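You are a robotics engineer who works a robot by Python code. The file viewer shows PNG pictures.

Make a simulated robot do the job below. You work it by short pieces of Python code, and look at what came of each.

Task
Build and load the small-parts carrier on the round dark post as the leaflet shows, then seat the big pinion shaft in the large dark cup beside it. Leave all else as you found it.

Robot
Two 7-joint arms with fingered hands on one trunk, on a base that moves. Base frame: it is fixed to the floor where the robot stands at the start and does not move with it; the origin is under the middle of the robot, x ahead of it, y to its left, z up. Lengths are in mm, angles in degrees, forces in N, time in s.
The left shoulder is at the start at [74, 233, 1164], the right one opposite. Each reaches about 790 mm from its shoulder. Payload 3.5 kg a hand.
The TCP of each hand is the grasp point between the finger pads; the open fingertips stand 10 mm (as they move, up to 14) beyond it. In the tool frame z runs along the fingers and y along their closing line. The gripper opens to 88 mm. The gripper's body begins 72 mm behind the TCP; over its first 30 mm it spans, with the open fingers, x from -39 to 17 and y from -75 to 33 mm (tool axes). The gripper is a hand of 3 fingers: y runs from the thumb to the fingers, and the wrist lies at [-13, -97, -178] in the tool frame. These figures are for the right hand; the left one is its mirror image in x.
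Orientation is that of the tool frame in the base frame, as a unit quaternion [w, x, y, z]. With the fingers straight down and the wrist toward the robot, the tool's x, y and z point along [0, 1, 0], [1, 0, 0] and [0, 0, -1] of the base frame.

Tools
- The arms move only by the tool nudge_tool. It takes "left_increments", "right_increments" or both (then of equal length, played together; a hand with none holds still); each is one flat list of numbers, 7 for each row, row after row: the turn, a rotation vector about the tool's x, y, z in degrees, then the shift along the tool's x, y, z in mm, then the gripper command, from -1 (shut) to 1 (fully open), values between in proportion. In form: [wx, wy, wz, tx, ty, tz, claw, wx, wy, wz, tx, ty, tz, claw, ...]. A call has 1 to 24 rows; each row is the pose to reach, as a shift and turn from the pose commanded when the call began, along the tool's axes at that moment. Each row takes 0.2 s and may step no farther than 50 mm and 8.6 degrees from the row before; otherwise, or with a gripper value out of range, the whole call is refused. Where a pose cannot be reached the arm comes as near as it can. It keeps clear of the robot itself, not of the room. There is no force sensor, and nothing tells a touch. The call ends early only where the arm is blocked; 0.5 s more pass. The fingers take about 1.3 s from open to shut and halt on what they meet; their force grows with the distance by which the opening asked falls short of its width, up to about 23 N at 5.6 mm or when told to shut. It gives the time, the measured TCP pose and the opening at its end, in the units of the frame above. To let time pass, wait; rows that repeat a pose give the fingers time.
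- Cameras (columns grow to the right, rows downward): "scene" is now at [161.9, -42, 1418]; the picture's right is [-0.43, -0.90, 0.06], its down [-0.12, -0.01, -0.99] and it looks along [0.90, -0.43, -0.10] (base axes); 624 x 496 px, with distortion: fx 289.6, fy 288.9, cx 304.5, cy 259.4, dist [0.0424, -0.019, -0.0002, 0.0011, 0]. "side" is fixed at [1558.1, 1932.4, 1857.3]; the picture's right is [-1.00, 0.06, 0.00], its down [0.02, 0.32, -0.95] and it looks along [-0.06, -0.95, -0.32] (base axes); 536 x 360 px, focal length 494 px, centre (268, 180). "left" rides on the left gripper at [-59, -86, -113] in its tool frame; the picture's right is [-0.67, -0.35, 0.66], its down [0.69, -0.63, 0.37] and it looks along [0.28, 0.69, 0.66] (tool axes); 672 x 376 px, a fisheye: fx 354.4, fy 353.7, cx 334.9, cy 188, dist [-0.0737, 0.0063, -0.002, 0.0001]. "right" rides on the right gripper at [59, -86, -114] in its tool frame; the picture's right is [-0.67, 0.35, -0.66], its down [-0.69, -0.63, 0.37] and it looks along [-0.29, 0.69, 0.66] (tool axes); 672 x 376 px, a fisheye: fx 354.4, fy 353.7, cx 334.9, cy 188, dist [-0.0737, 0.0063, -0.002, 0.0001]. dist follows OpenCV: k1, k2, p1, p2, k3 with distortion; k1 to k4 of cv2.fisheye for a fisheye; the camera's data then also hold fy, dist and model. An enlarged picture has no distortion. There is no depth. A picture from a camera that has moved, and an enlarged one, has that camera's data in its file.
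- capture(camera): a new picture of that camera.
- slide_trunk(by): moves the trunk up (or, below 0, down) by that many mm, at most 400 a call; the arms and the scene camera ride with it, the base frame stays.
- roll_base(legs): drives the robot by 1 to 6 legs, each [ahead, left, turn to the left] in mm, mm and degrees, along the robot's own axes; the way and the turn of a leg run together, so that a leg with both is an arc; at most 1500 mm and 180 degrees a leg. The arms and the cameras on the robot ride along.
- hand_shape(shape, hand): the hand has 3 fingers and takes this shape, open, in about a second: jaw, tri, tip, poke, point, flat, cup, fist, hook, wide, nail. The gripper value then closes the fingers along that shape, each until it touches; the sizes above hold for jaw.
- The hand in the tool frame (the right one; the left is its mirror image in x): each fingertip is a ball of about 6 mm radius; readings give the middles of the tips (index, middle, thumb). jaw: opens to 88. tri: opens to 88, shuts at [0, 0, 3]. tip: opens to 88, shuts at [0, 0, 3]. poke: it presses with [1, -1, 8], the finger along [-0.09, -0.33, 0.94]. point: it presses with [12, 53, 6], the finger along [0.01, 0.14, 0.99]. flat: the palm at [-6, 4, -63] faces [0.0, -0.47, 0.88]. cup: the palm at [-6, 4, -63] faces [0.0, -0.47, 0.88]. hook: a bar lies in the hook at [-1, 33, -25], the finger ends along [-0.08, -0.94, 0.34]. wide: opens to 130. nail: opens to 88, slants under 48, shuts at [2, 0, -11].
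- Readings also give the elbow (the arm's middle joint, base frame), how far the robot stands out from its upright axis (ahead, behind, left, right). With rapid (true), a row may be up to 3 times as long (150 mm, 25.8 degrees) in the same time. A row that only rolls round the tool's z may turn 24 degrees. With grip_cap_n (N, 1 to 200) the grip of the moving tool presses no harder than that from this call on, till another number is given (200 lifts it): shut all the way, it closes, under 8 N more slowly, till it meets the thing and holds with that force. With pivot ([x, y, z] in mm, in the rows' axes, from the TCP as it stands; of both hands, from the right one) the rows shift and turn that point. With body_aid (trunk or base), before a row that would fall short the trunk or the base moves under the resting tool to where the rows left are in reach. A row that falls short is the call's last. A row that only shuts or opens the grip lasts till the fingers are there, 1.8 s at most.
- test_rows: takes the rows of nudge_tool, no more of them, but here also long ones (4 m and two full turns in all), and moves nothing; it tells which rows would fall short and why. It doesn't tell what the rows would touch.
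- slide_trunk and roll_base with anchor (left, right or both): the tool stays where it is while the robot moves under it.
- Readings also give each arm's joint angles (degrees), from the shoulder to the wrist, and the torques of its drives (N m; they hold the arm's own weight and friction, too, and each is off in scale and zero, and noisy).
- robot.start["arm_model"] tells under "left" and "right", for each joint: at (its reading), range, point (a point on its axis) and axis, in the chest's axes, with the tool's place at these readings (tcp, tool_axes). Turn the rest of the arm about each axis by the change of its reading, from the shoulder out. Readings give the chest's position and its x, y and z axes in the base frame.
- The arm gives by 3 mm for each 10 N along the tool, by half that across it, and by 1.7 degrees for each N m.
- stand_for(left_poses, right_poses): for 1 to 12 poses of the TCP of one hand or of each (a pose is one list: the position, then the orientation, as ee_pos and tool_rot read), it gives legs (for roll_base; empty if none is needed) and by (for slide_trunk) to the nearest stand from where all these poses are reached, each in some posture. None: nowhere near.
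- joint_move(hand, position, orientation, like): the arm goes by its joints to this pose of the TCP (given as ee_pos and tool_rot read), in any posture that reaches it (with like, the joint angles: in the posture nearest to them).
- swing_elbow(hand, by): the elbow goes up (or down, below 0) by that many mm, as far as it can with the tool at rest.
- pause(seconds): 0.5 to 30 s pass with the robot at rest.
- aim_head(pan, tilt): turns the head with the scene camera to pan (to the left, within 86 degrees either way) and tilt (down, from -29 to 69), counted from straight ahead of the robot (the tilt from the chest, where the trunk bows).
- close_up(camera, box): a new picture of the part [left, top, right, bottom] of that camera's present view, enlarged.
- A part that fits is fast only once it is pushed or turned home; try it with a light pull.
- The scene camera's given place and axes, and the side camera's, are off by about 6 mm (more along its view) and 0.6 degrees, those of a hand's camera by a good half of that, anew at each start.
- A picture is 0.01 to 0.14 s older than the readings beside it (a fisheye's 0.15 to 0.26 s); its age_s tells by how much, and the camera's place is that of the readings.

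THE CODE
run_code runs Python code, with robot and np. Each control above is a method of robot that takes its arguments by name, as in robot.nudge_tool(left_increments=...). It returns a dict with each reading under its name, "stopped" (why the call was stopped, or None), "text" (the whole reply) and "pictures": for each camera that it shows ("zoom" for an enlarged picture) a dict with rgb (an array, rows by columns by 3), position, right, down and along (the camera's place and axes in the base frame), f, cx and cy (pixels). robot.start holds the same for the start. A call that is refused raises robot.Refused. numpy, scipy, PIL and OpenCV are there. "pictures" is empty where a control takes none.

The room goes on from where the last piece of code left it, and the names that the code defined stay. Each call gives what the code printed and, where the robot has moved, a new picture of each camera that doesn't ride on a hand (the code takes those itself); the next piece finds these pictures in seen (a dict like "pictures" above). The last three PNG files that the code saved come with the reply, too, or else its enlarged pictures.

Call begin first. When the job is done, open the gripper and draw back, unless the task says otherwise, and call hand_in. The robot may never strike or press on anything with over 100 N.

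Request:
begin()

```text
The code runs in /workdir/runs/start0.
t: 0.0
left_ee_pos: [577.7, 84.9, 1204.5]
left_tool_rot: [-0.001, 0.707, 0.707, 0.0]
left_finger_gap: 87.7
left_shape: jaw
left_fingertips: [[-4.8, 49.2, 1.6], [9.3, 50.4, 2.9], [0.4, -49.7, 0.5]]
left_joint angles: [104.6, 43.9, -49.8, 83.0, 109.9, -124.2, 98.8]
left_joint torques: [12.62, 4.25, 4.93, -0.01, -0.22, 0.03, 0.09]
left_elbow: [351.7, 313.9, 1244.6]
right_ee_pos: [434.5, -264.1, 1203.7]
right_tool_rot: [-0.001, 0.707, 0.707, 0.0]
right_finger_gap: 87.5
right_shape: jaw
right_fingertips: [[5.3, 48.3, 3.0], [-10.0, 49.9, 3.1], [0.0, -50.6, 1.1]]
right_joint angles: [97.8, 90.5, -46.5, 120.0, -123.9, 112.6, -161.4]
right_joint torques: [8.9, 2.88, 6.64, -2.77, -0.33, -0.42, 0.03]
right_elbow: [192.8, -490.9, 1262.1]
trunk travel left (down, up): [-225.0, 230.0]
robot x, y, heading: [-1.9, -3.3, 0.1]
stands out: [642.0, 250.0, 390.0, 559.0]
chest position: [16.2, -0.4, 1147.2]
chest axes: [[0.9897, 0.0001, -0.143], [0.0, 1.0, 0.0008], [0.143, -0.0008, 0.9897]]
head pan, tilt: [-25.5, -1.8]
at 0 s; pictures: scene, side
```

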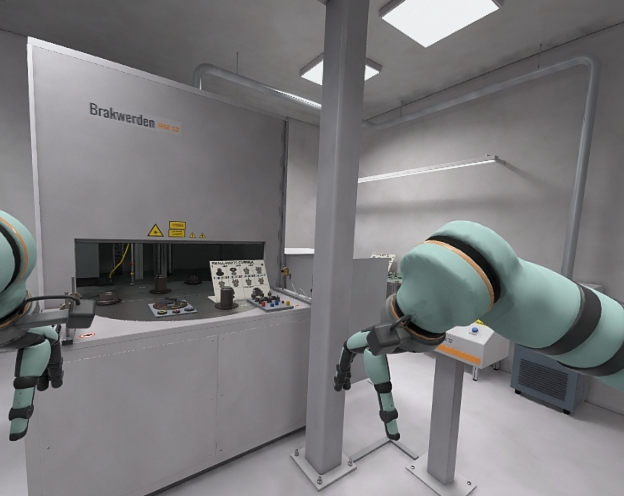

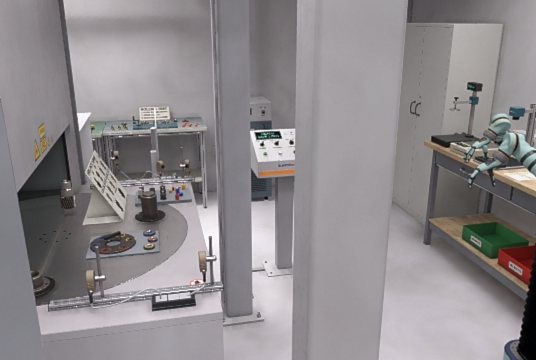

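```python
from PIL import Image
import json
print({k:v for k,v in robot.start.items() if k not in('pictures','text')})
def save(p,name):
    Image.fromarray(p['rgb']).save(name)
r=robot.close_up(camera='scene',box=[190,245,310,325]); save(r['pictures']['zoom'],'a.png')
print({k:(v if k!='rgb' else v.shape) for k,v in r['pictures']['zoom'].items()})
r=robot.close_up(camera='scene',box=[60,230,210,350]); save(r['pictures']['zoom'],'b.png')
r=robot.close_up(camera='side',box=[20,140,240,310]); save(r['pictures']['zoom'],'c.png')
```

```text
{'stopped': None, 't': 0.0, 'left_ee_pos': [577.7, 84.9, 1204.5], 'left_tool_rot': [-0.001, 0.707, 0.707, 0.0], 'left_finger_gap': 87.7, 'left_shape': 'jaw', 'left_fingertips': [[-4.8, 49.2, 1.6], [9.3, 50.4, 2.9], [0.4, -49.7, 0.5]], 'left_joint angles': [104.6, 43.9, -49.8, 83.0, 109.9, -124.2, 98.8], 'left_joint torques': [12.62, 4.25, 4.93, -0.01, -0.22, 0.03, 0.09], 'left_elbow': [351.7, 313.9, 1244.6], 'right_ee_pos': [434.5, -264.1, 1203.7], 'right_tool_rot': [-0.001, 0.707, 0.707, 0.0], 'right_finger_gap': 87.5, 'right_shape': 'jaw', 'right_fingertips': [[5.3, 48.3, 3.0], [-10.0, 49.9, 3.1], [0.0, -50.6, 1.1]], 'right_joint angles': [97.8, 90.5, -46.5, 120.0, -123.9, 112.6, -161.4], 'right_joint torques': [8.9, 2.88, 6.64, -2.77, -0.33, -0.42, 0.03], 'right_elbow': [192.8, -490.9, 1262.1], 'trunk travel left (down, up)': [-225.0, 230.0], 'robot x, y, heading': [-1.9, -3.3, 0.1], 'stands out': [642.0, 250.0, 390.0, 559.0], 'chest position': [16.2, -0.4, 1147.2], 'chest axes': [[0.9897, 0.0001, -0.143], [0.0, 1.0, 0.0008], [0.143, -0.0008, 0.9897]], 'head pan, tilt': [-25.5, -1.8], 'arm_model': {'left': {'at': [104.61, 43.85, -49.78, 82.98, 109.95, -124.19, 98.84], 'range': [[-66.0, 170.0], [-23.0, 147.0], [-147.0, 147.0], [2.0, 144.0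], [-164.0, 164.0], [-164.0, 164.0], [-172.0, 172.0]], 'point': [[36.1, 174.0, 0.7], [55.3, 234.0, 24.5], [133.3, 266.7, 56.2], [320.2, 318.2, 143.9], [369.2, 257.5, 199.7], [422.0, 99.8, 300.4], [461.1, 99.8, 261.8]], 'axis': [[0.0009, -0.9556, -0.2947], [-0.2553, -0.2852, 0.9238], [-0.8636, -0.3623, -0.3505], [0.4756, -0.3552, -0.8047], [-0.2714, 0.811, -0.5184], [-0.9573, 0.1321, -0.257], [-0.7112, 0.0004, 0.703]], 'slides': [False, False, False, False, False, False, False], 'tcp': [543.6, 87.0, 138.5], 'tool_axes': [[-0.0007, 1.0, -0.0012], [0.9895, 0.0009, 0.1449], [0.1449, -0.0011, -0.9895]]}, 'right': {'at': [97.79, 90.5, -46.5, 120.01, -123.95, 112.55, -161.42], 'range': [[-66.0, 170.0], [-23.0, 147.0], [-147.0, 147.0], [2.0, 144.0], [-164.0, 164.0], [-164.0, 164.0], [-172.0, 172.0]], 'point': [[36.1, -172.1, 1.0], [55.7, -232.8, 22.7], [81.3, -314.4, 51.8], [158.2, -492.4, 139.3], [207.9, -433.5, 196.4], [280.1, -273.5, 279.9], [319.2, -273.5, 241.2]], 'axis': [[-0.0011, -0.9551, 0.2963], [0.1386, -0.2936, -0.9458], [0.2834, -0.9034, 0.3219], [-0.7537, -0.0022, 0.6572], [0.3718, 0.8232, 0.4292], [0.1611, 0.8207, -0.5482], [0.711, 0.0001, -0.7032]], 'slides': [False, False, False, False, False, False, False], 'tcp': [401.7, -260.8, 117.9], 'tool_axes': [[-0.0005, 1.0, -0.0004], [0.9895, 0.0006, 0.1446], [0.1446, -0.0003, -0.9895]]}}}
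{'position': array([ 161.9,  -42. , 1418. ]), 'right': array([-0.4254, -0.903 ,  0.0607]), 'down': array([-0.115 , -0.0126, -0.9933]), 'along': array([ 0.8977, -0.4295, -0.0985]), 'f': 1512.9, 'cx': 595.3, 'cy': 114.5, 'age_s': 0.096, 'rgb': (497, 624, 3)}
at 0 s; pictures: a.png, b.png, c.png
```

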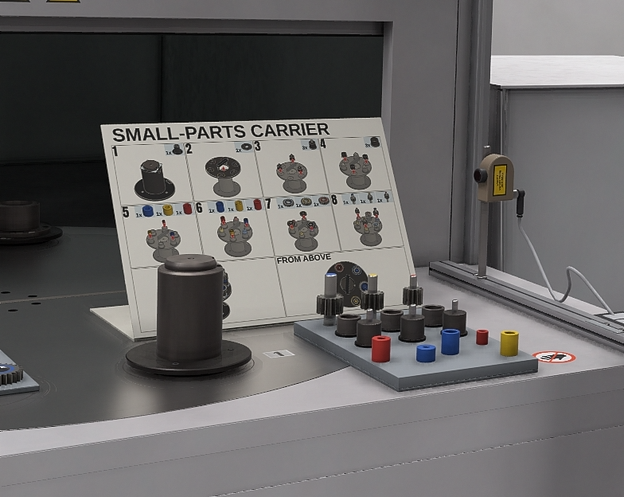

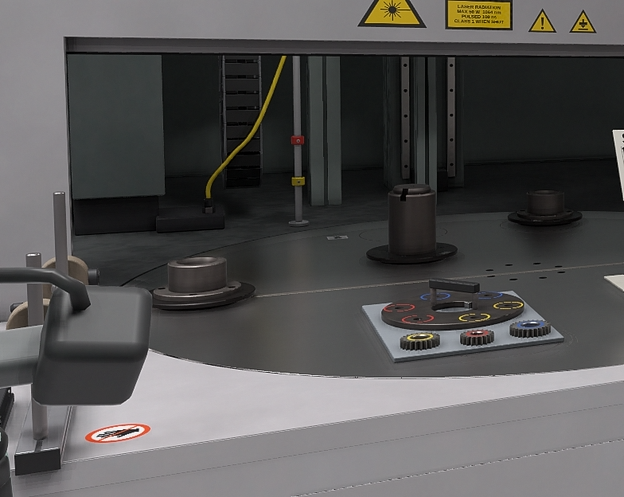

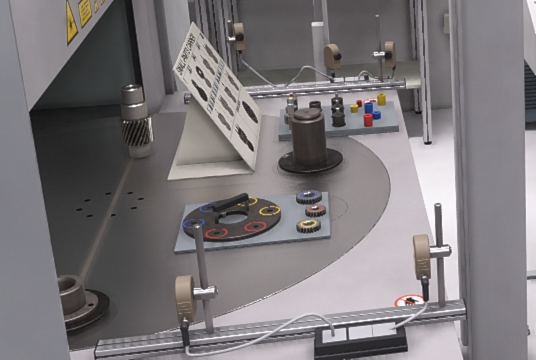

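```python
r=robot.close_up(camera='scene',box=[206,258,272,310]); save(r['pictures']['zoom'],'a.png')
r=robot.close_up(camera='side',box=[40,160,130,230]); save(r['pictures']['zoom'],'b.png')
r=robot.close_up(camera='side',box=[120,170,210,240]); save(r['pictures']['zoom'],'c.png')
print(seen.keys() if 'seen' in dir() else None)
```

```text
dict_keys(['scene', 'side'])
at 0 s; pictures: a.png, b.png, c.png
```

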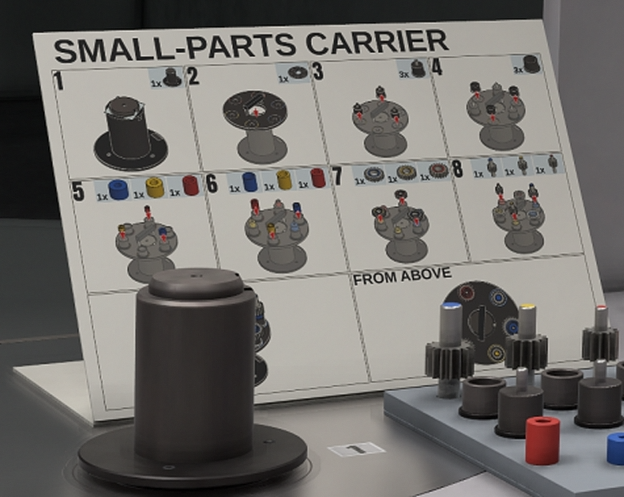

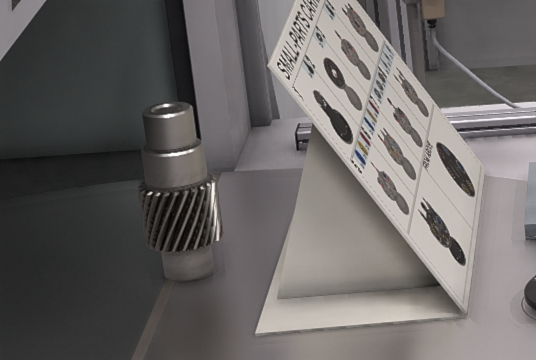

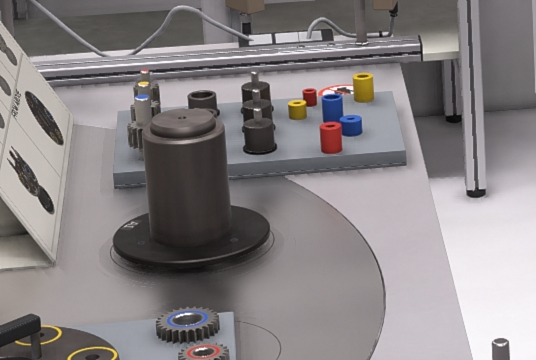

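```python
import cv2
from scipy.spatial.transform import Rotation as Rot
np.set_printoptions(precision=2,suppress=True,linewidth=160)
def ray(p,u,v):
    if 'dist' in p and p.get('dist') is not None:
        K=np.array([[p['f'],0,p['cx']],[0,p.get('fy',p['f']),p['cy']],[0,0,1]])
        pt=np.array([[[u,v]]],float)
        if 'fish' in str(p.get('model','')):
            x,y=cv2.fisheye.undistortPoints(pt,K,np.array(p['dist'],float))[0,0]
        else:
            x,y=cv2.undistortPoints(pt,K,np.array(p['dist'],float))[0,0]
    else:
        x=(u-p['cx'])/p['f'];y=(v-p['cy'])/p['f']
    d=np.array(p['along'])+x*np.array(p['right'])+y*np.array(p['down'])
    return np.array(p['position'],float),d/np.linalg.norm(d)
def tri(rays):
    A=np.zeros((3,3));b=np.zeros(3)
    for o,d in rays:
        M=np.eye(3)-np.outer(d,d);A+=M;b+=M@o
    X=np.linalg.solve(A,b)
    return X,[float(np.linalg.norm(np.cross(X-o,d))) for o,d in rays]
def onz(p,u,v,z):
    o,d=ray(p,u,v);return o+d*(z-o[2])/d[2]
def zoom(cam,box,name=None):
    r=robot.close_up(camera=cam,box=[float(x) for x in box]);p=r['pictures']['zoom']
    if name: save(p,name)
    return p
for c in seen: print(c,{k:v for k,v in seen[c].items() if k!='rgb'})
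A=zoom('scene',[206,258,272,310]);C=zoom('side',[120,170,210,240])
print('post top',tri([ray(A,196,275),ray(C,183,117)]))
print('blue',tri([ray(A,451,305),ray(C,143,97)]))
S=seen['scene'];D=seen['side']
for n,uv in dict(pil1=(327,478),pil1b=(290,456),pil1c=(357,467),pil1d=(320,490),desk=(442,478),m1=(160,490),m2=(304,428),c=(415,457)).items(): print(n,onz(S,*uv,0))
for n,uv in dict(pil1=(238,315),desk=(284,271)).items(): print(n,onz(D,*uv,0))
```

```text
scene {'position': array([ 161.9,  -42. , 1418. ]), 'right': array([-0.43, -0.9 ,  0.06]), 'down': array([-0.12, -0.01, -0.99]), 'along': array([ 0.9 , -0.43, -0.1 ]), 'f': 289.6, 'cx': 304.5, 'cy': 259.4, 'fy': 288.9, 'dist': array([ 0.04, -0.02, -0.  ,  0.  ,  0.  ]), 'model': 'radial', 'age_s': 0.096}
side {'position': array([1558.1, 1932.4, 1857.3]), 'right': array([-1.  ,  0.06,  0.  ]), 'down': array([ 0.02,  0.32, -0.95]), 'along': array([-0.06, -0.95, -0.32]), 'f': 494.5, 'cx': 268.0, 'cy': 180.0, 'age_s': 0.076}
post top (array([2005.77, -389.6 , 1030.2 ]), [2.9097877232641522, 2.9097877232642793])
blue (array([2083.05, -586.9 ,  984.66]), [4.934716063009402, 4.9347160630091595])
pil1 [1490.27 -905.94    0.  ]
pil1b [1716.85 -767.89    0.  ]
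pil1c [ 1492.61 -1117.52     0.  ]
pil1d [1436.7  -831.07    0.  ]
desk [ 1244.47 -1550.95     0.  ]
m1 [1753.96  -37.61    0.  ]
m2 [1918.99 -960.2     0.  ]
c [ 1424.86 -1522.72     0.  ]
pil1 [1583.35 -857.45    0.  ]
desk [ 1229.96 -1421.91     0.  ]
at 0 s; pictures: 008_zoom.png, 009_zoom.png
```

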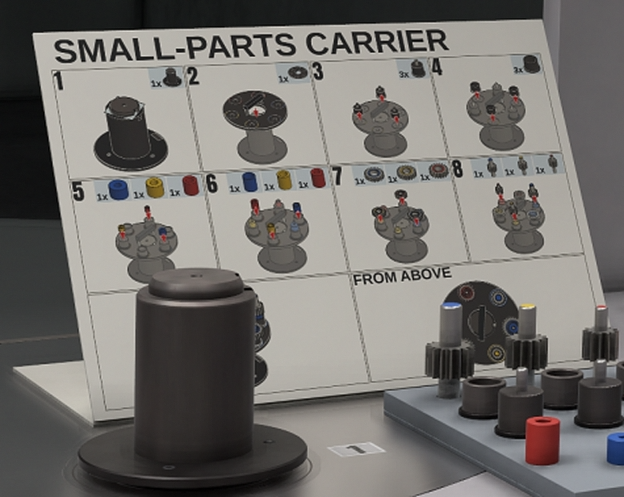

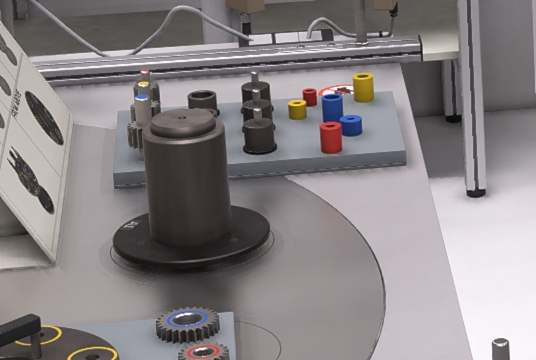

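```python
robot.aim_head(pan=20,tilt=15)
S1=robot.capture(camera='scene')['pictures']['scene'];save(S1,'a.png')
robot.aim_head(pan=-10,tilt=35)
S2=robot.capture(camera='scene')['pictures']['scene'];save(S2,'b.png')
robot.aim_head(pan=0,tilt=10)
```

```text
at 4 s; pictures: scene, side, a.png, b.png
```

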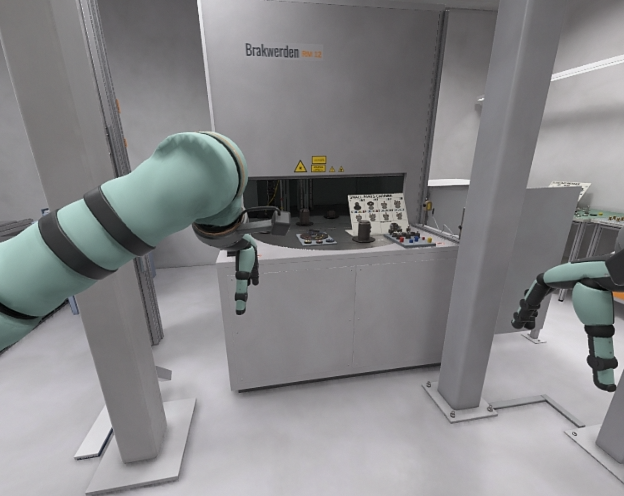

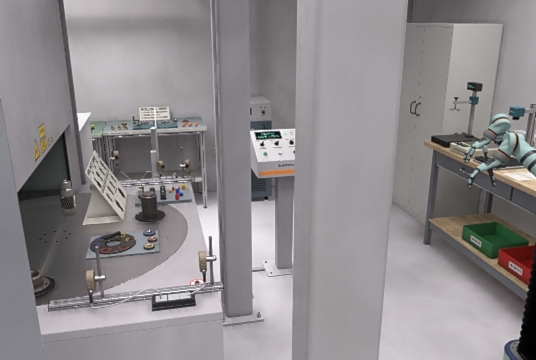

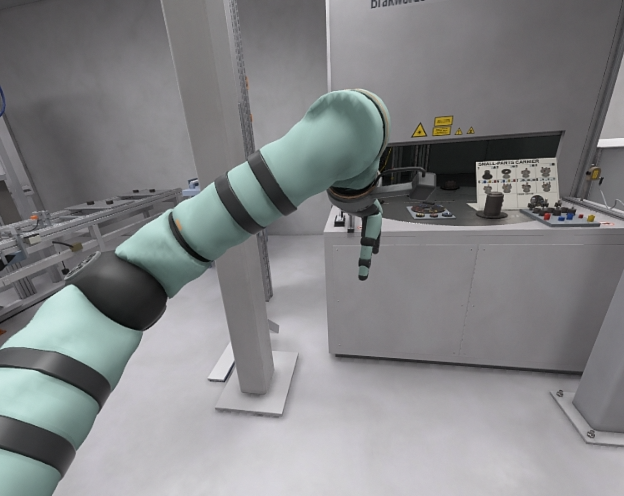

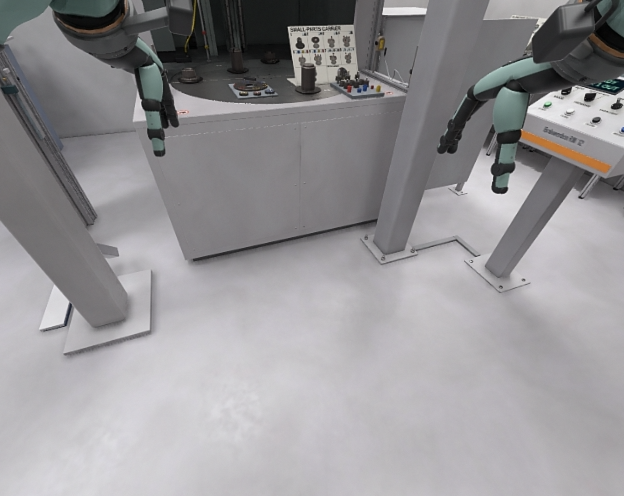

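```python
for n,uv in dict(mL=(187,261),mR=(375,221),Lp1=(151,270),Lp2=(150,333),Lp3=(64,354),Lpil=(128,315),Rp1=(361,239),Rp2=(382,264),Rp3=(417,254),Rpil=(385,252)).items(): print(n,onz(S2,*uv,0))
for n,uv in dict(mL=(331,358),mR=(580,374),Lp1=(298,352),Lp2=(283,416),Rp1=(550,392)).items(): print(n,onz(S1,*uv,0))
S3=seen['scene']
print('table corner',tri([ray(S2,133,122),ray(D,222,313)]), tri([ray(S3,217,262),ray(D,222,313)]))
```

```text
mL [1681.36  480.28    0.  ]
mR [1943.86 -938.7     0.  ]
Lp1 [1627.94  693.8     0.  ]
Lp2 [1140.92  603.71    0.  ]
Lp3 [1084.63  984.98    0.  ]
Lpil [1280.5   744.47    0.  ]
Rp1 [1738.95 -755.08    0.  ]
Rp2 [1458.7  -811.89    0.  ]
Rp3 [ 1519.41 -1093.62     0.  ]
Rpil [1572.95 -878.08    0.  ]
mL [1672.12  452.9     0.  ]
mR [1972.64 -984.02    0.  ]
Lp1 [1663.98  689.57    0.  ]
Lp2 [1168.44  587.96    0.  ]
Rp1 [1768.   -775.03    0.  ]
table corner (array([1624.4 ,  479.11,  897.66]), [2.006764548689683, 2.0067645486898074]) (array([1627.88,  465.36,  896.54]), [5.279358694317933, 5.279358694318074])
at 4 s; pictures: none, as the robot has not moved
```

```python
def show(r,keys=None):
    for k in (keys or ['stopped','t','left_ee_pos','left_tool_rot','left_finger_gap','right_ee_pos','right_tool_rot','right_finger_gap','robot x, y, heading','stands out']):
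        print(k,r.get(k))
r=robot.roll_base(legs=[[0,0,11],[995,-465,0]])
show(r)
robot.aim_head(pan=0,tilt=22)
```

```text
stopped None
t 11.1
left_ee_pos [1686.1, -44.2, 1205.5]
left_tool_rot [-0.001, 0.638, 0.77, 0.0]
left_finger_gap 87.7
right_ee_pos [1611.5, -411.9, 1204.4]
right_tool_rot [-0.002, 0.637, 0.771, 0.0]
right_finger_gap 87.6
robot x, y, heading [1133.0, -235.7, 10.7]
stands out [641.0, 264.0, 391.0, 558.0]
at 12 s; pictures: scene, side
```

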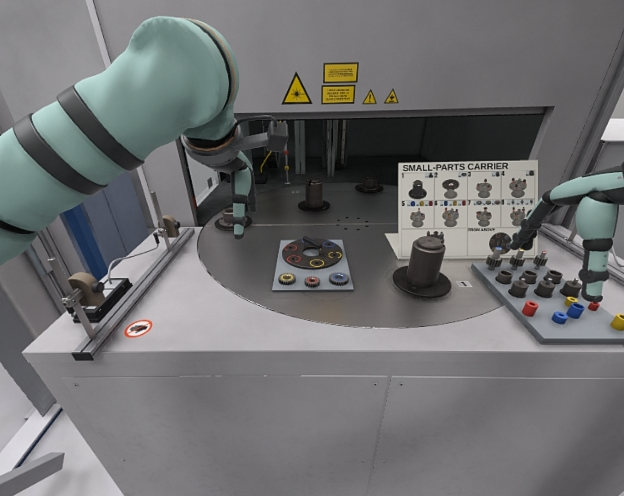

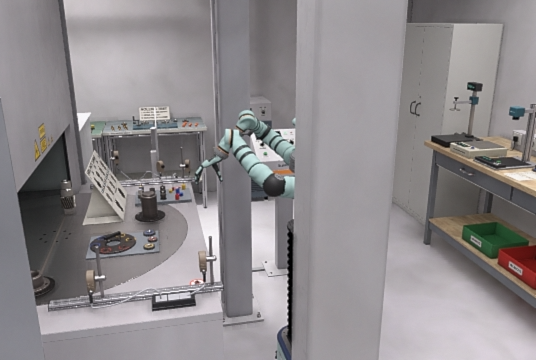

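```python
zoom('scene',[395,155,475,215],'a.png');zoom('scene',[465,155,545,215],'b.png');zoom('scene',[392,195,472,260],'c.png')
```

```text
at 12 s; pictures: a.png, b.png, c.png
```

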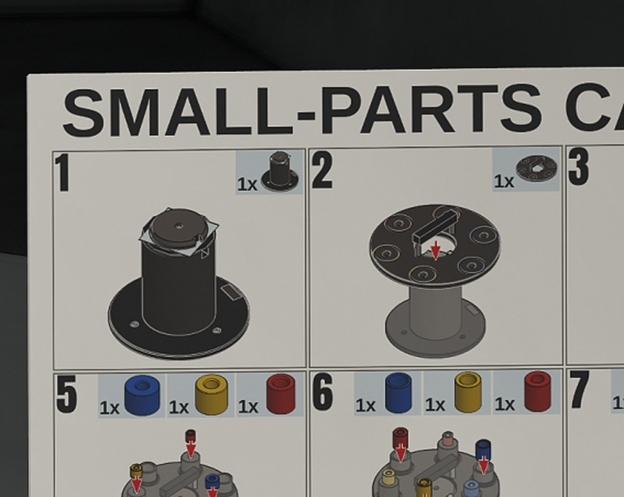

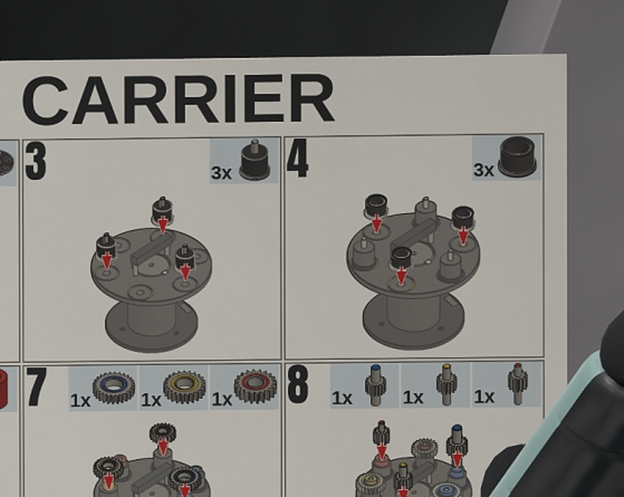

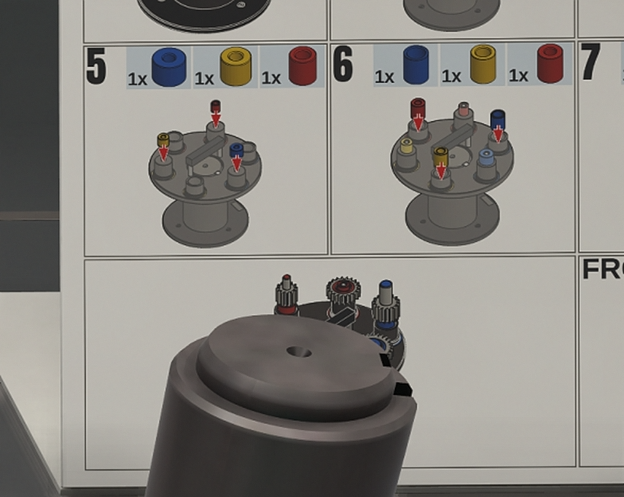

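```python
ST={}
def upd(r):
    for k,v in r.items():
        if k not in('pictures','text'): ST[k]=v
    return r
upd(robot.pause(seconds=0.5))
def q2R(q): return Rot.from_quat([q[1],q[2],q[3],q[0]]).as_matrix()
def R2q(R):
    q=Rot.from_matrix(R).as_quat();return [float(q[3]),float(q[0]),float(q[1]),float(q[2])]
def pose(h): return np.array(ST[h+'_ee_pos'],float),q2R(ST[h+'_tool_rot'])
CMD={h:pose(h) for h in('left','right')}
GR={'left':1.0,'right':1.0}
def sync(h=None):
    for k in ([h] if h else ['left','right']): CMD[k]=pose(k)
def mkrows(h,wps,step=40,astep=7):
    p0,R0=CMD[h];rows=[];pa,Ra=p0,R0
    for (p,R,g) in wps:
        p=np.array(p,float)
        rv=Rot.from_matrix(Ra.T@R).as_rotvec()
        n=max(1,int(np.ceil(max(np.linalg.norm(p-pa)/step,np.degrees(np.linalg.norm(rv))/astep)-1e-6)))
        for i in range(1,n+1):
            pi=pa+(p-pa)*i/n;Ri=Ra@Rot.from_rotvec(rv*i/n).as_matrix()
            rows.append((pi,Ri,g))
        pa,Ra=p,R
    return rows
def enc(h,rows):
    p0,R0=CMD[h];out=[]
    for p,R,g in rows:
        out+=list(np.degrees(Rot.from_matrix(R0.T@R).as_rotvec()))+list(R0.T@(p-p0))+[g]
    return [float(x) for x in out]
def play(h,rows,**kw):
    r=None
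    for i in range(0,len(rows),24):
        ch=rows[i:i+24]
        r=upd(robot.nudge_tool(**{h+'_increments':enc(h,ch)},**kw))
        GR[h]=ch[-1][2]
        if r['stopped']:
            print('STOPPED',r['stopped']);sync(h);return r
        CMD[h]=(ch[-1][0],ch[-1][1])
    return r
def move(h,p=None,R=None,g=None,step=40,astep=7,**kw):
    p=CMD[h][0] if p is None else p;R=CMD[h][1] if R is None else R;g=GR[h] if g is None else g
    return play(h,mkrows(h,[(p,R,g)],step,astep),**kw)
def test(h,wps):
    rows=[(np.array(p,float),R,1.0) for p,R in wps]
    return robot.test_rows(**{h+'_increments':enc(h,rows)})['text']
def Rz(a): return Rot.from_euler('z',a,degrees=True).as_matrix()
R_DOWN=np.array([[0,1,0],[1,0,0],[0,0,-1]],float).T
HD=11.0
def Rd(yaw=0,pitch=0,roll=0):
    # yaw about world z relative to machine heading; pitch>0: fingers lean forward (toward tool +y)
    return Rz(HD+yaw)@R_DOWN@Rot.from_euler('x',-pitch,degrees=True).as_matrix()@Rot.from_euler('y',roll,degrees=True).as_matrix()
O=np.array([2006.,-390,0])
def W(x,y=None,z=None):
    v=np.array(x if y is None else [x,y,z],float);return O+Rz(HD)@v
def M(p): return Rz(-HD)@(np.array(p,float)-O)
print(M(pose('left')[0]),M(pose('right')[0]),M(ST['right_elbow']),M(ST['left_elbow']))
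print(Rd(0,20)[:,2])
r=move('right',pose('right')[0]+Rz(HD)@np.array([-30,0,-130]));show(r)
r=move('left',pose('left')[0]+Rz(HD)@np.array([-100,200,-100]));show(r)
print(M(pose('left')[0]),M(pose('right')[0]),M(ST['right_elbow']),M(ST['left_elbow']))
print(r['text'])
```

```text
[-245.32  401.38 1203.2 ] [-390.18   54.45 1203.7 ] [-633.07 -175.22 1262.6 ] [-469.02  635.16 1244.8 ]
[ 0.34  0.07 -0.94]
stopped None
t 14.7
left_ee_pos [1688.6, -42.9, 1203.2]
left_tool_rot [-0.001, 0.637, 0.771, 0.0]
left_finger_gap 87.7
right_ee_pos [1579.2, -417.8, 1074.2]
right_tool_rot [-0.002, 0.636, 0.771, 0.0]
right_finger_gap 87.6
robot x, y, heading [1132.8, -235.7, 10.7]
stands out [642.0, 264.0, 390.0, 586.0]
stopped None
t 16.6
left_ee_pos [1548.1, 134.0, 1106.9]
left_tool_rot [0.0, 0.637, 0.771, -0.001]
left_finger_gap 87.7
right_ee_pos [1578.6, -416.0, 1074.4]
right_tool_rot [-0.002, 0.637, 0.771, 0.0]
right_finger_gap 87.6
robot x, y, heading [1132.8, -235.7, 10.7]
stands out [538.0, 264.0, 575.0, 584.0]
[-349.5   601.74 1106.9 ] [-424.51   56.03 1074.4 ] [-673.55 -199.55 1238.4 ] [-618.95  823.43 1191.7 ]
t: 16.6
left_ee_pos: [1548.1, 134.0, 1106.9]
left_tool_rot: [0.0, 0.637, 0.771, -0.001]
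left_finger_gap: 87.7
left_shape: jaw
left_fingertips: [[-4.8, 49.2, 1.6], [9.3, 50.4, 2.9], [0.4, -49.7, 0.5]]
left_joint angles: [65.7, 84.8, -30.0, 121.7, 109.1, -103.6, 85.3]
left_joint torques: [7.21, 7.13, 4.85, -0.52, -0.15, 0.08, 0.12]
left_elbow: [1241.3, 300.2, 1191.7]
right_ee_pos: [1578.6, -416.0, 1074.4]
right_tool_rot: [-0.002, 0.637, 0.771, 0.0]
right_finger_gap: 87.6
right_shape: jaw
right_fingertips: [[5.3, 48.3, 3.0], [-10.0, 49.9, 3.1], [0.0, -50.6, 1.1]]
right_joint angles: [75.1, 99.1, -46.4, 140.6, -127.0, 89.0, -138.6]
right_joint torques: [7.81, 4.88, 6.24, -2.68, -0.42, -0.22, -0.03]
right_elbow: [1382.9, -714.4, 1238.4]
left joints allow a turn about the tool's z of: [90.0, -60.0]
trunk travel left (down, up): [-225.0, 229.0]
robot x, y, heading: [1132.8, -235.7, 10.7]
stands out: [538.0, 264.0, 575.0, 584.0]
chest position: [1147.9, -232.2, 1153.0]
chest axes: [[0.973, 0.1855, -0.1372], [-0.1874, 0.9823, -0.0005], [0.1347, 0.0262, 0.9905]]
head pan, tilt: [0.0, 22.0]
at 17 s; pictures: scene, side
```

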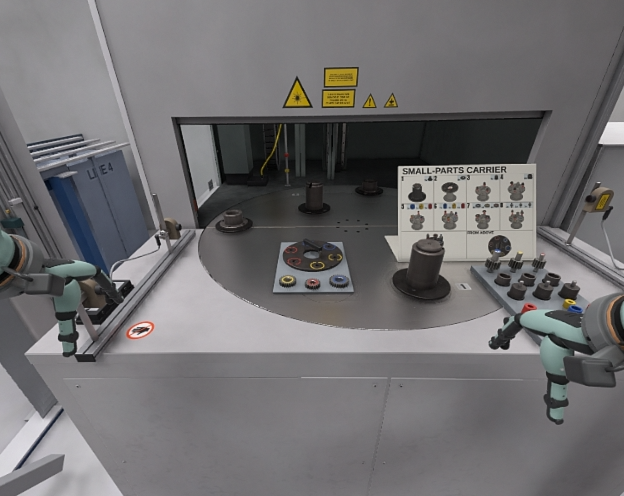

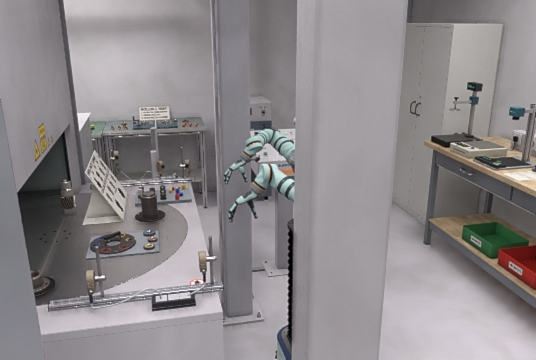

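```python
zoom('scene',[462,195,542,259],'a.png');zoom('scene',[200,160,400,260],'b.png');zoom('scene',[268,230,358,300],'c.png')
```

```text
at 17 s; pictures: a.png, b.png, c.png
```

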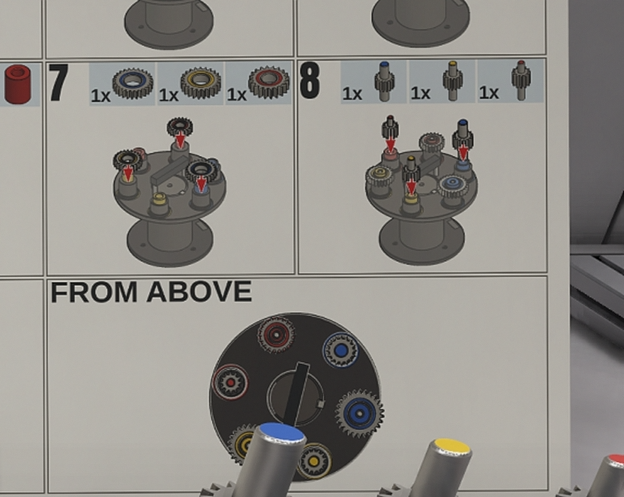

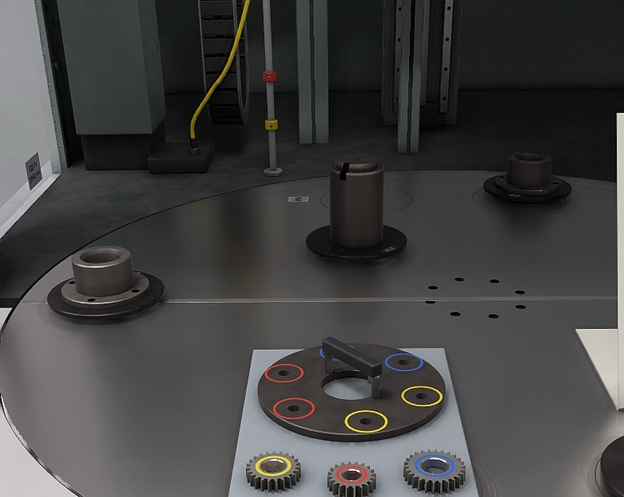

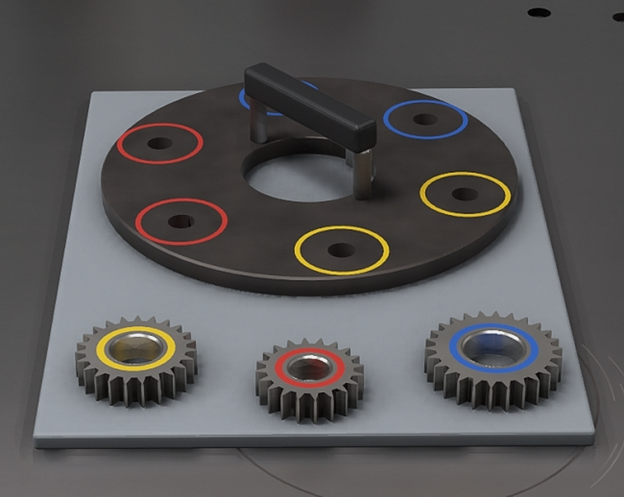

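```python
S4=seen['scene']
ZT=897
for n,uv in dict(post=(421,284),cupL=(233,226),postB=(314,207),cupB=(370,189),ctr=(352,222),tl=(272,293),tr=(354,291),tbl=(280,243),tbr=(342,242),leafL=(398,261),leafR=(536,260),leafB=(385,234),fl=(24,354),fr=(470,349),partsBL=(470,272),opL=(197,227),opR=(545,222)).items(): print(n,M(onz(S4,*uv,ZT)))
Dz=zoom('side',[40,160,130,230],'a.png')
print('shaft base',M(onz(Dz,189,268,ZT)))
print('leaf',M(onz(Dz,466,316,ZT)),M(onz(Dz,256,334,ZT)))
print('leaf top',M(tri([ray(Dz,268,64),ray(S4,398,166)])[0]))
print('opening TL',M(tri([ray(D,17,192),ray(S4,175,119)])[0]),tri([ray(D,17,192),ray(S4,175,119)])[1])
print('opening TR',M(tri([ray(D,73,123),ray(S4,550,111)])[0]),tri([ray(D,73,123),ray(S4,550,111)])[1])
zoom('scene',[205,195,265,243],'b.png');zoom('scene',[340,165,400,213],'c.png')
```

```text
post [ 37.07 -22.89 897.  ]
cupL [463.66 612.54 897.  ]
postB [696.98 266.14 897.  ]
cupB [998.4  -66.57 897.  ]
ctr [505.94 108.3  897.  ]
tl [ -6.35 405.77 897.  ]
tr [  2.55 176.02 897.  ]
tbl [304.72 405.13 897.  ]
tbr [312.31 173.74 897.  ]
leafL [170.18   5.58 897.  ]
leafR [ 175.37 -443.05  897.  ]
leafB [382.18  -3.37 897.  ]
fl [-217.51  907.2   897.  ]
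fr [-208.16  -40.63  897.  ]
partsBL [ 102.06 -194.71  897.  ]
opL [452.68 758.37 897.  ]
opR [ 495.48 -698.83  897.  ]
shaft base [ 399.38 -172.61  897.  ]
leaf [129.35  22.34 897.  ] [319.25  17.26 897.  ]
leaf top [ 279.57   23.27 1170.33]
opening TL [ 404.    734.24 1312.13] [11.466088655297503, 11.466088655297872]
opening TR [ 362.59 -442.11 1313.92] [8.814682515948006, 8.814682515948121]
at 17 s; pictures: a.png, b.png, c.png
```

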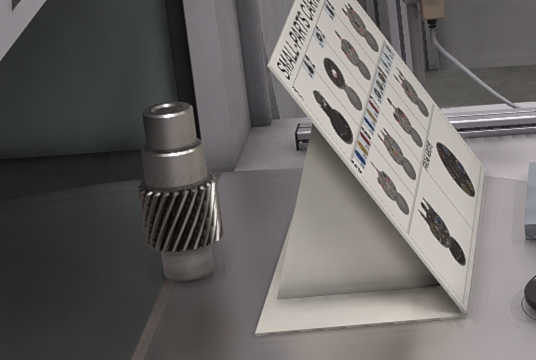

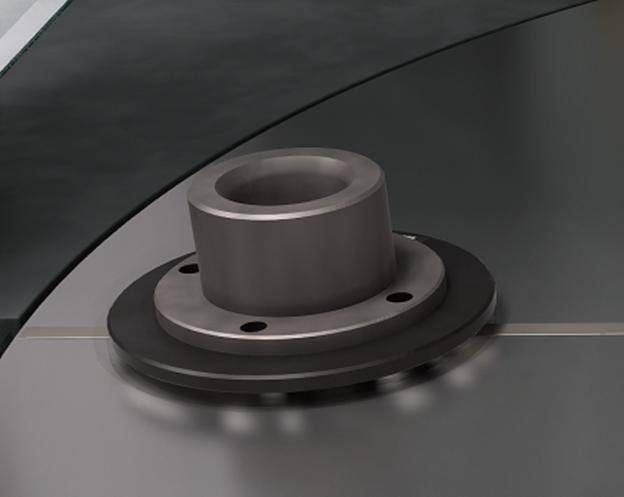

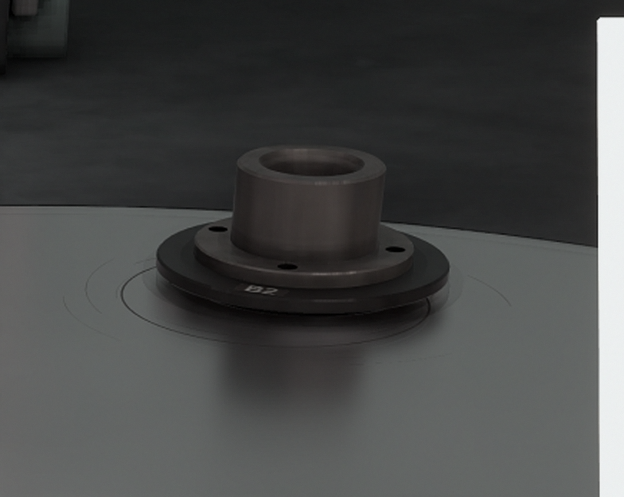

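```python
robot.aim_head(pan=-50,tilt=25)
S5=robot.capture(camera='scene')['pictures']['scene'];save(S5,'a.png')
robot.aim_head(pan=-35,tilt=60)
S6=robot.capture(camera='scene')['pictures']['scene'];save(S6,'b.png')
r=upd(robot.aim_head(pan=-30,tilt=25))
R1=robot.capture(camera='right')['pictures']['right'];save(R1,'c.png')
print({k:v for k,v in R1.items() if k!='rgb'})
```

```text
{'position': array([1484.3, -375.8, 1187.3]), 'right': array([ 0.47, -0.59,  0.65]), 'down': array([-0.49, -0.79, -0.36]), 'along': array([ 0.73, -0.15, -0.66]), 'f': 354.4, 'cx': 334.9, 'cy': 188.0, 'fy': 353.7, 'dist': array([-0.07,  0.01, -0.  ,  0.  ]), 'model': 'fisheye', 'age_s': 0.207}
at 21 s; pictures: scene, side, a.png, b.png, c.png
```

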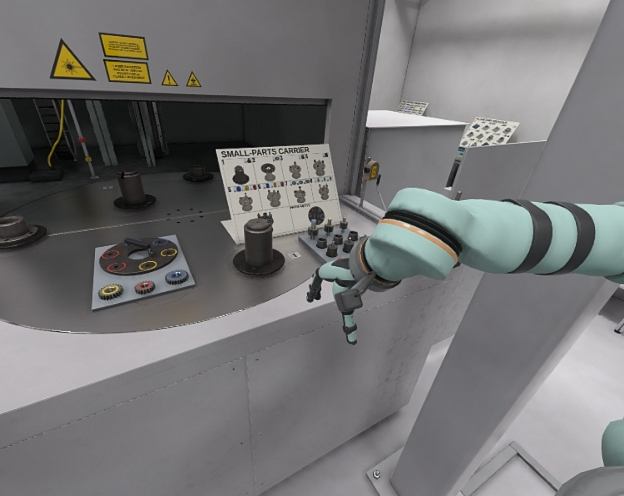

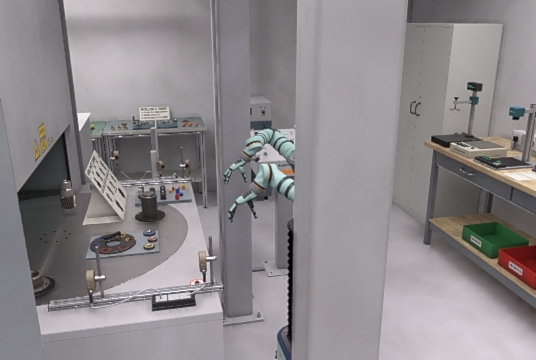

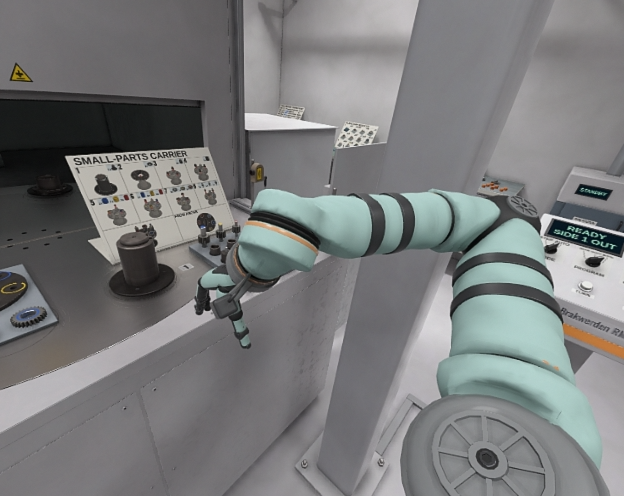

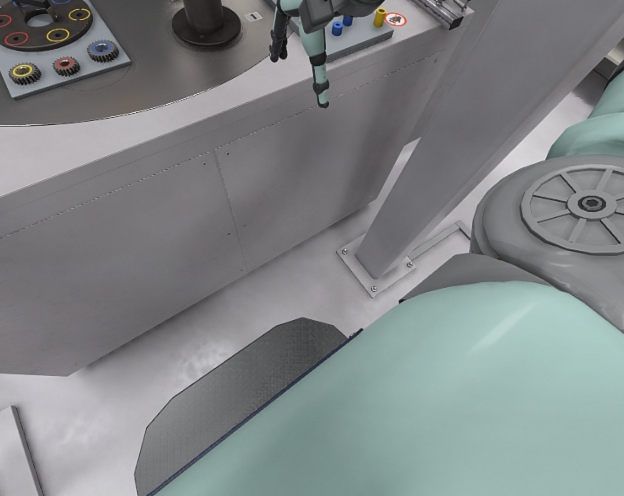

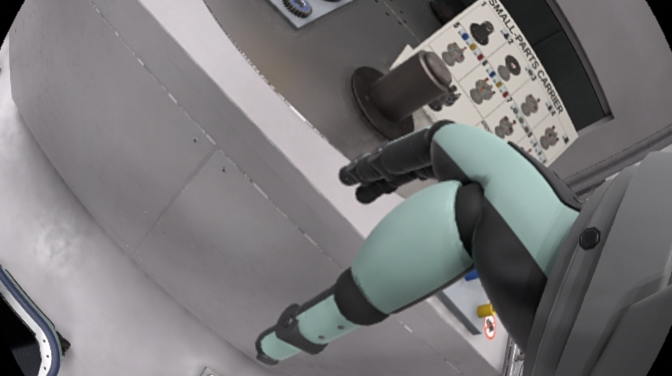

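```python
for n,uv in dict(p1=(355,255),p2=(375,279),pl1=(336,251),pl2=(373,297),pl3=(417,266),mach1=(70,376),mach2=(376,198)).items(): print(n,M(onz(S6,*uv,10)))
for n,uv in dict(p1=(317,467),p2=(351,496)).items(): print(n,M(onz(S5,*uv,10)))
for z in (200,300,400): print(z,M(onz(S6,303,318,z)),M(onz(S6,148,425,z)),M(onz(S6,347,338,z)))
print(M([*ST['robot x, y, heading'][:2],0]))
print(ST['right_joint angles'])
```

```text
p1 [-417.36 -366.75   10.  ]
p2 [-573.23 -368.58   10.  ]
pl1 [-346.51 -298.36   10.  ]
pl2 [-637.86 -300.34   10.  ]
pl3 [-638.28 -595.54   10.  ]
mach1 [-204.31  929.05   10.  ]
mach2 [-207.93 -687.46   10.  ]
p1 [-435.72 -370.04   10.  ]
p2 [-597.24 -383.04   10.  ]
200 [-558.62   71.31  200.  ] [-560.72  687.97  200.  ] [-716.22  -25.57  200.  ]
300 [-571.87   89.58  300.  ] [-573.78  651.62  300.  ] [-715.51    1.28  300.  ]
400 [-585.11  107.85  400.  ] [-586.83  615.28  400.  ] [-714.79   28.14  400.  ]
[-827.72  318.08    0.  ]
[75.1, 99.1, -46.3, 140.7, -127.0, 89.1, -138.6]
at 21 s; pictures: none, as the robot has not moved
```

```python
from scipy.optimize import least_squares
AM=robot.start['arm_model']
def fk(h,q):
    m=AM[h];R=np.eye(3);t=np.zeros(3);pts=[]
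    for i in range(7):
        a=np.array(m['axis'][i]);a=a/np.linalg.norm(a);p=np.array(m['point'][i])
        pts.append(R@p+t)
        Ri=Rot.from_rotvec(a*np.radians(q[i]-m['at'][i])).as_matrix()
        t=R@(p-Ri@p)+t;R=R@Ri
    Rt=np.array(m['tool_axes']).T
    u,s,vt=np.linalg.svd(Rt);Rt=u@vt
    return R@np.array(m['tcp'])+t,R@Rt,np.array(pts)
def chest(): return np.array(ST['chest position']),np.array(ST['chest axes']).T
cp,cR=chest()
for h in('left','right'):
    p,R,pts=fk(h,ST[h+'_joint angles']);print(cp+cR@p-pose(h)[0],np.degrees(Rot.from_matrix((cR@R).T@pose(h)[1]).magnitude()),cp+cR@pts[3]-ST[h+'_elbow'])
    print([M(cp+cR@x) for x in pts])
def chest_at(x,y,yaw,dz=0):
    R=Rz(HD+yaw)@Rot.from_euler('y',8,degrees=True).as_matrix()
    return W(x,y,1150+dz)+Rz(HD+yaw)@np.array([17,0,0]),R
def iks(h,p,R,ch,n=40,seed=0,q0=None):
    cp,cR=ch;pl=cR.T@(p-cp);Rl=cR.T@R
    rg=np.array(AM[h]['range']);rng=np.random.default_rng(seed);out=[]
    def f(q):
        a,b,_=fk(h,q);return np.r_[a-pl,200*Rot.from_matrix(b.T@Rl).as_rotvec()]
    for i in range(n):
        s=rng.uniform(rg[:,0]+3,rg[:,1]-3) if q0 is None else np.clip(np.array(q0)+rng.normal(0,25 if i else 0.01,7),rg[:,0]+3,rg[:,1]-3)
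        r=least_squares(f,s,bounds=(rg[:,0]+2,rg[:,1]-2),max_nfev=40)
        if r.cost<0.5: out.append((r.x,np.array([M(cp+cR@x) for x in fk(h,r.x)[2]])))
    return out
import time;t0=time.time()
sol=iks('right',W(0,-330,930),Rd(-20),chest_at(-560,170,0,60),n=25,q0=ST['right_joint angles'])
for q,P in sorted(sol,key=lambda s:s[1][3][2]): print(q.round(0),P[3].round(0),P[5].round(0))
print(time.time()-t0)
```

```text
[-4.18 -0.23  2.42] 0.1890761676774545 [-2.56  1.55 -0.33]
[array([-774.77,  492.52, 1148.32]), array([-755.06,  556.34, 1156.91]), array([-722.14,  640.18, 1163.75]), array([-621.17,  825.44, 1191.37]), array([-551.8 ,  769.88, 1227.43]), array([-450.46,  614.95, 1286.82]), array([-417.37,  614.83, 1242.96])]
[-5.31  0.49  3.1 ] 0.2736489811281149 [-5.16  0.63  2.32]
[array([-775.89,  146.41, 1148.61]), array([-755.19,   83.33, 1160.09]), array([-740.16,   -3.11, 1181.61]), array([-678.5 , -197.94, 1240.72]), array([-613.31, -128.68, 1253.1 ]), array([-525.01,   44.48, 1255.64]), array([-491.9 ,   44.37, 1211.7 ])]
[  68.   85.  -83.   85. -125.   42. -136.] [-354. -337. 1230.] [ -95. -309. 1108.]
[  76.   85.  -95.   85. -123.   38. -132.] [-347. -332. 1245.] [ -95. -309. 1108.]
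3.069088935852051
at 21 s; pictures: none, as the robot has not moved
```

```python
def fkb(h,Q):
    m=AM[h];N=len(Q);R=np.tile(np.eye(3),(N,1,1));t=np.zeros((N,3));pts=[];axs=[]
    for i in range(7):
        a=np.array(m['axis'][i]);a=a/np.linalg.norm(a);p=np.array(m['point'][i])
        pts.append(R@p+t);axs.append(R@a)
        Ri=Rot.from_rotvec(np.radians(Q[:,i]-m['at'][i])[:,None]*a).as_matrix()
        t=np.einsum('nij,nj->ni',R,p-Ri@p)+t;R=R@Ri
    Rt=np.array(m['tool_axes']).T;u,s,vt=np.linalg.svd(Rt);Rt=u@vt
    return R@np.array(m['tcp'])+t,R@Rt,np.stack(pts,1),np.stack(axs,1)
def iks(h,p,R,ch,n=200,seed=0,q0=None,sd=35,it=50,mg=3):
    cp,cR=ch;pl=cR.T@(p-cp);Rl=cR.T@R
    rg=np.array(AM[h]['range']);rng=np.random.default_rng(seed)
    Q=rng.uniform(rg[:,0],rg[:,1],(n,7)) if q0 is None else np.array(q0)+rng.normal(0,sd,(n,7))
    for k in range(it):
        Q=np.clip(Q,rg[:,0]+mg,rg[:,1]-mg)
        a,b,P,A=fkb(h,Q)
        e=np.c_[pl-a,200*Rot.from_matrix(Rl@b.transpose(0,2,1)).as_rotvec()]
        J=np.concatenate([np.cross(A,a[:,None]-P),200*A],2).transpose(0,2,1)
        dq=np.einsum('nji,nj->ni',J,np.linalg.solve(J@J.transpose(0,2,1)+100*np.eye(6),e[...,None])[...,0])
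        dq=np.degrees(dq);dq/=np.maximum(1,abs(dq).max(1,keepdims=True)/25)
        if k<it-1:Q=Q+dq
    ok=np.linalg.norm(e,axis=1)<1
    Pw=(P[ok]@cR.T+cp-O)@Rz(HD)
    return Q[ok],Pw
t0=time.time()
Q,P=iks('right',W(0,-330,930),Rd(-20),chest_at(-560,170,0,60),n=400)
idx=np.lexsort((P[:,3,2],np.sign(Q[:,5])))
for i in idx[::max(1,len(idx)//30)]: print(Q[i].round(0),P[i,3].round(0),P[i,5].round(0))
print(time.time()-t0)
```

```text
[  39.   22.   37.   83.   38. -102.   22.] [-318. -174.  986.] [ -95. -309. 1108.]
[  40.   20.   40.   84.   36. -102.   19.] [-312. -164.  987.] [ -95. -309. 1108.]
[  43.   16.   46.   84.   31. -102.   14.] [-300. -145.  990.] [ -95. -309. 1108.]
[ 33.  33.  24.  83.  49. -98.  33.] [-345. -223.  995.] [ -95. -309. 1108.]
[  50.   10.   57.   84.   21. -101.    4.] [-275. -110. 1004.] [ -95. -309. 1108.]
[ 54.   8.  63.  84.  16. -99.  -2.] [-263.  -95. 1014.] [ -95. -309. 1108.]
[ 60.   5.  72.  84.   8. -97. -10.] [-246.  -76. 1033.] [ -95. -309. 1108.]
[ 28.  53.   0.  83.  63. -84.  47.] [-377. -298. 1051.] [ -95. -309. 1108.]
[ 70.   3.  87.  85.  -3. -90. -23.] [-222.  -53. 1071.] [ -95. -309. 1108.]
[ 31.  66. -16.  83.  69. -73.  54.] [-382. -327. 1100.] [ -95. -309. 1108.]
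[ 36.  74. -31.  83.  72. -63.  58.] [-379. -340. 1141.] [ -95. -309. 1108.]
[ 39.  77. -38.  84.  73. -60.  59.] [-377. -342. 1156.] [ -95. -309. 1108.]
[ 95.  10. 122.  84. -31. -68. -54.] [-185.  -48. 1187.] [ -95. -309. 1108.]
[ 63.  85. -76.  84.  76. -44.  65.] [-358. -339. 1221.] [ -95. -309. 1108.]
[107.  23. 144.  83. -48. -49. -74.] [-186.  -86. 1265.] [ -95. -309. 1108.]
[  99.   81. -129.   84.   76.  -25.   74.] [-321. -310. 1286.] [ -95. -309. 1108.]
[ 107.   76. -143.   83.   74.  -18.   79.] [-305. -293. 1304.] [ -95. -309. 1108.]
[ 107.   76. -144.   83.   73.  -17.   80.] [-304. -291. 1305.] [ -95. -309. 1108.]
[ 36.  27.  31.  83. 161. 100. 145.] [-331. -196.  988.] [ -95. -309. 1108.]
[ 45.  15.  49.  84. 145. 102. 128.] [-293. -135.  993.] [ -95. -309. 1108.]
[ 54.   8.  62.  84. 135. 100. 118.] [-264.  -97. 1013.] [ -95. -309. 1108.]
[  30.   64.  -13.   83. -154.   75. -169.] [-382. -324. 1092.] [ -95. -309. 1108.]
[  30.   64.  -13.   83. -154.   74. -169.] [-382. -324. 1092.] [ -95. -309. 1108.]
[  31.   66.  -17.   83. -151.   72. -167.] [-382. -328. 1101.] [ -95. -309. 1108.]
[ 88.   6. 111.  84. 115.  76.  93.] [-192.  -41. 1150.] [ -95. -309. 1108.]
[  45.   80.  -49.   84. -135.   55. -148.] [-372. -343. 1178.] [ -95. -309. 1108.]
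[  59.   84.  -70.   84. -128.   47. -140.] [-361. -341. 1212.] [ -95. -309. 1108.]
[  75.   85.  -93.   85. -124.   39. -133.] [-348. -333. 1242.] [ -95. -309. 1108.]
[  84.   85. -106.   84. -121.   34. -128.] [-339. -326. 1259.] [ -95. -309. 1108.]
[  92.   83. -118.   84. -119.   29. -124.] [-330. -318. 1273.] [ -95. -309. 1108.]
[ 107.   76. -144.   83. -115.   17. -109.] [-304. -291. 1305.] [ -95. -309. 1108.]
[ 107.   76. -144.   83. -115.   17. -109.] [-304. -291. 1305.] [ -95. -309. 1108.]
0.19619154930114746
at 21 s; pictures: none, as the robot has not moved
```

```python
def st(h=None):
    for k in ([h] if h else ['left','right']):
        p,R=pose(k)
        print(k,'M',M(p),'err',Rz(-HD)@(p-CMD[k][0]),'rot err',np.degrees(Rot.from_matrix(R@CMD[k][1].T).as_rotvec()),'gap',ST[k+'_finger_gap'],'elbow',M(ST[k+'_elbow']).round(0),'q',np.array(ST[k+'_joint angles']).round(0))
r=upd(robot.slide_trunk(by=120));sync();st()
r=move('right',W(-380,200,1120),Rd(0));st('right')
r=upd(robot.aim_head(pan=-28,tilt=30))
zoom('scene',[300,180,480,324],'a.png')
```

```text
left M [-346.33  602.35 1224.5 ] err [0. 0. 0.] rot err [0. 0. 0.] gap 87.7 elbow [-638.  814. 1333.] q [ 72.  83. -47. 115. 105. -94.  79.]
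right M [-419.99   54.64 1196.1 ] err [0. 0. 0.] rot err [0. 0. 0.] gap 87.6 elbow [-679. -194. 1343.] q [  69.   91.  -47.  133. -132.   92. -143.]
right M [-382.46  200.05 1122.7 ] err [-2.46  0.05  2.7 ] rot err [ 0.25 -0.06 -0.2 ] gap 88.0 elbow [-541.  -94. 1301.] q [  82.   58.  -68.  126. -156.  104. -127.]
at 26 s; pictures: scene, side, a.png
```

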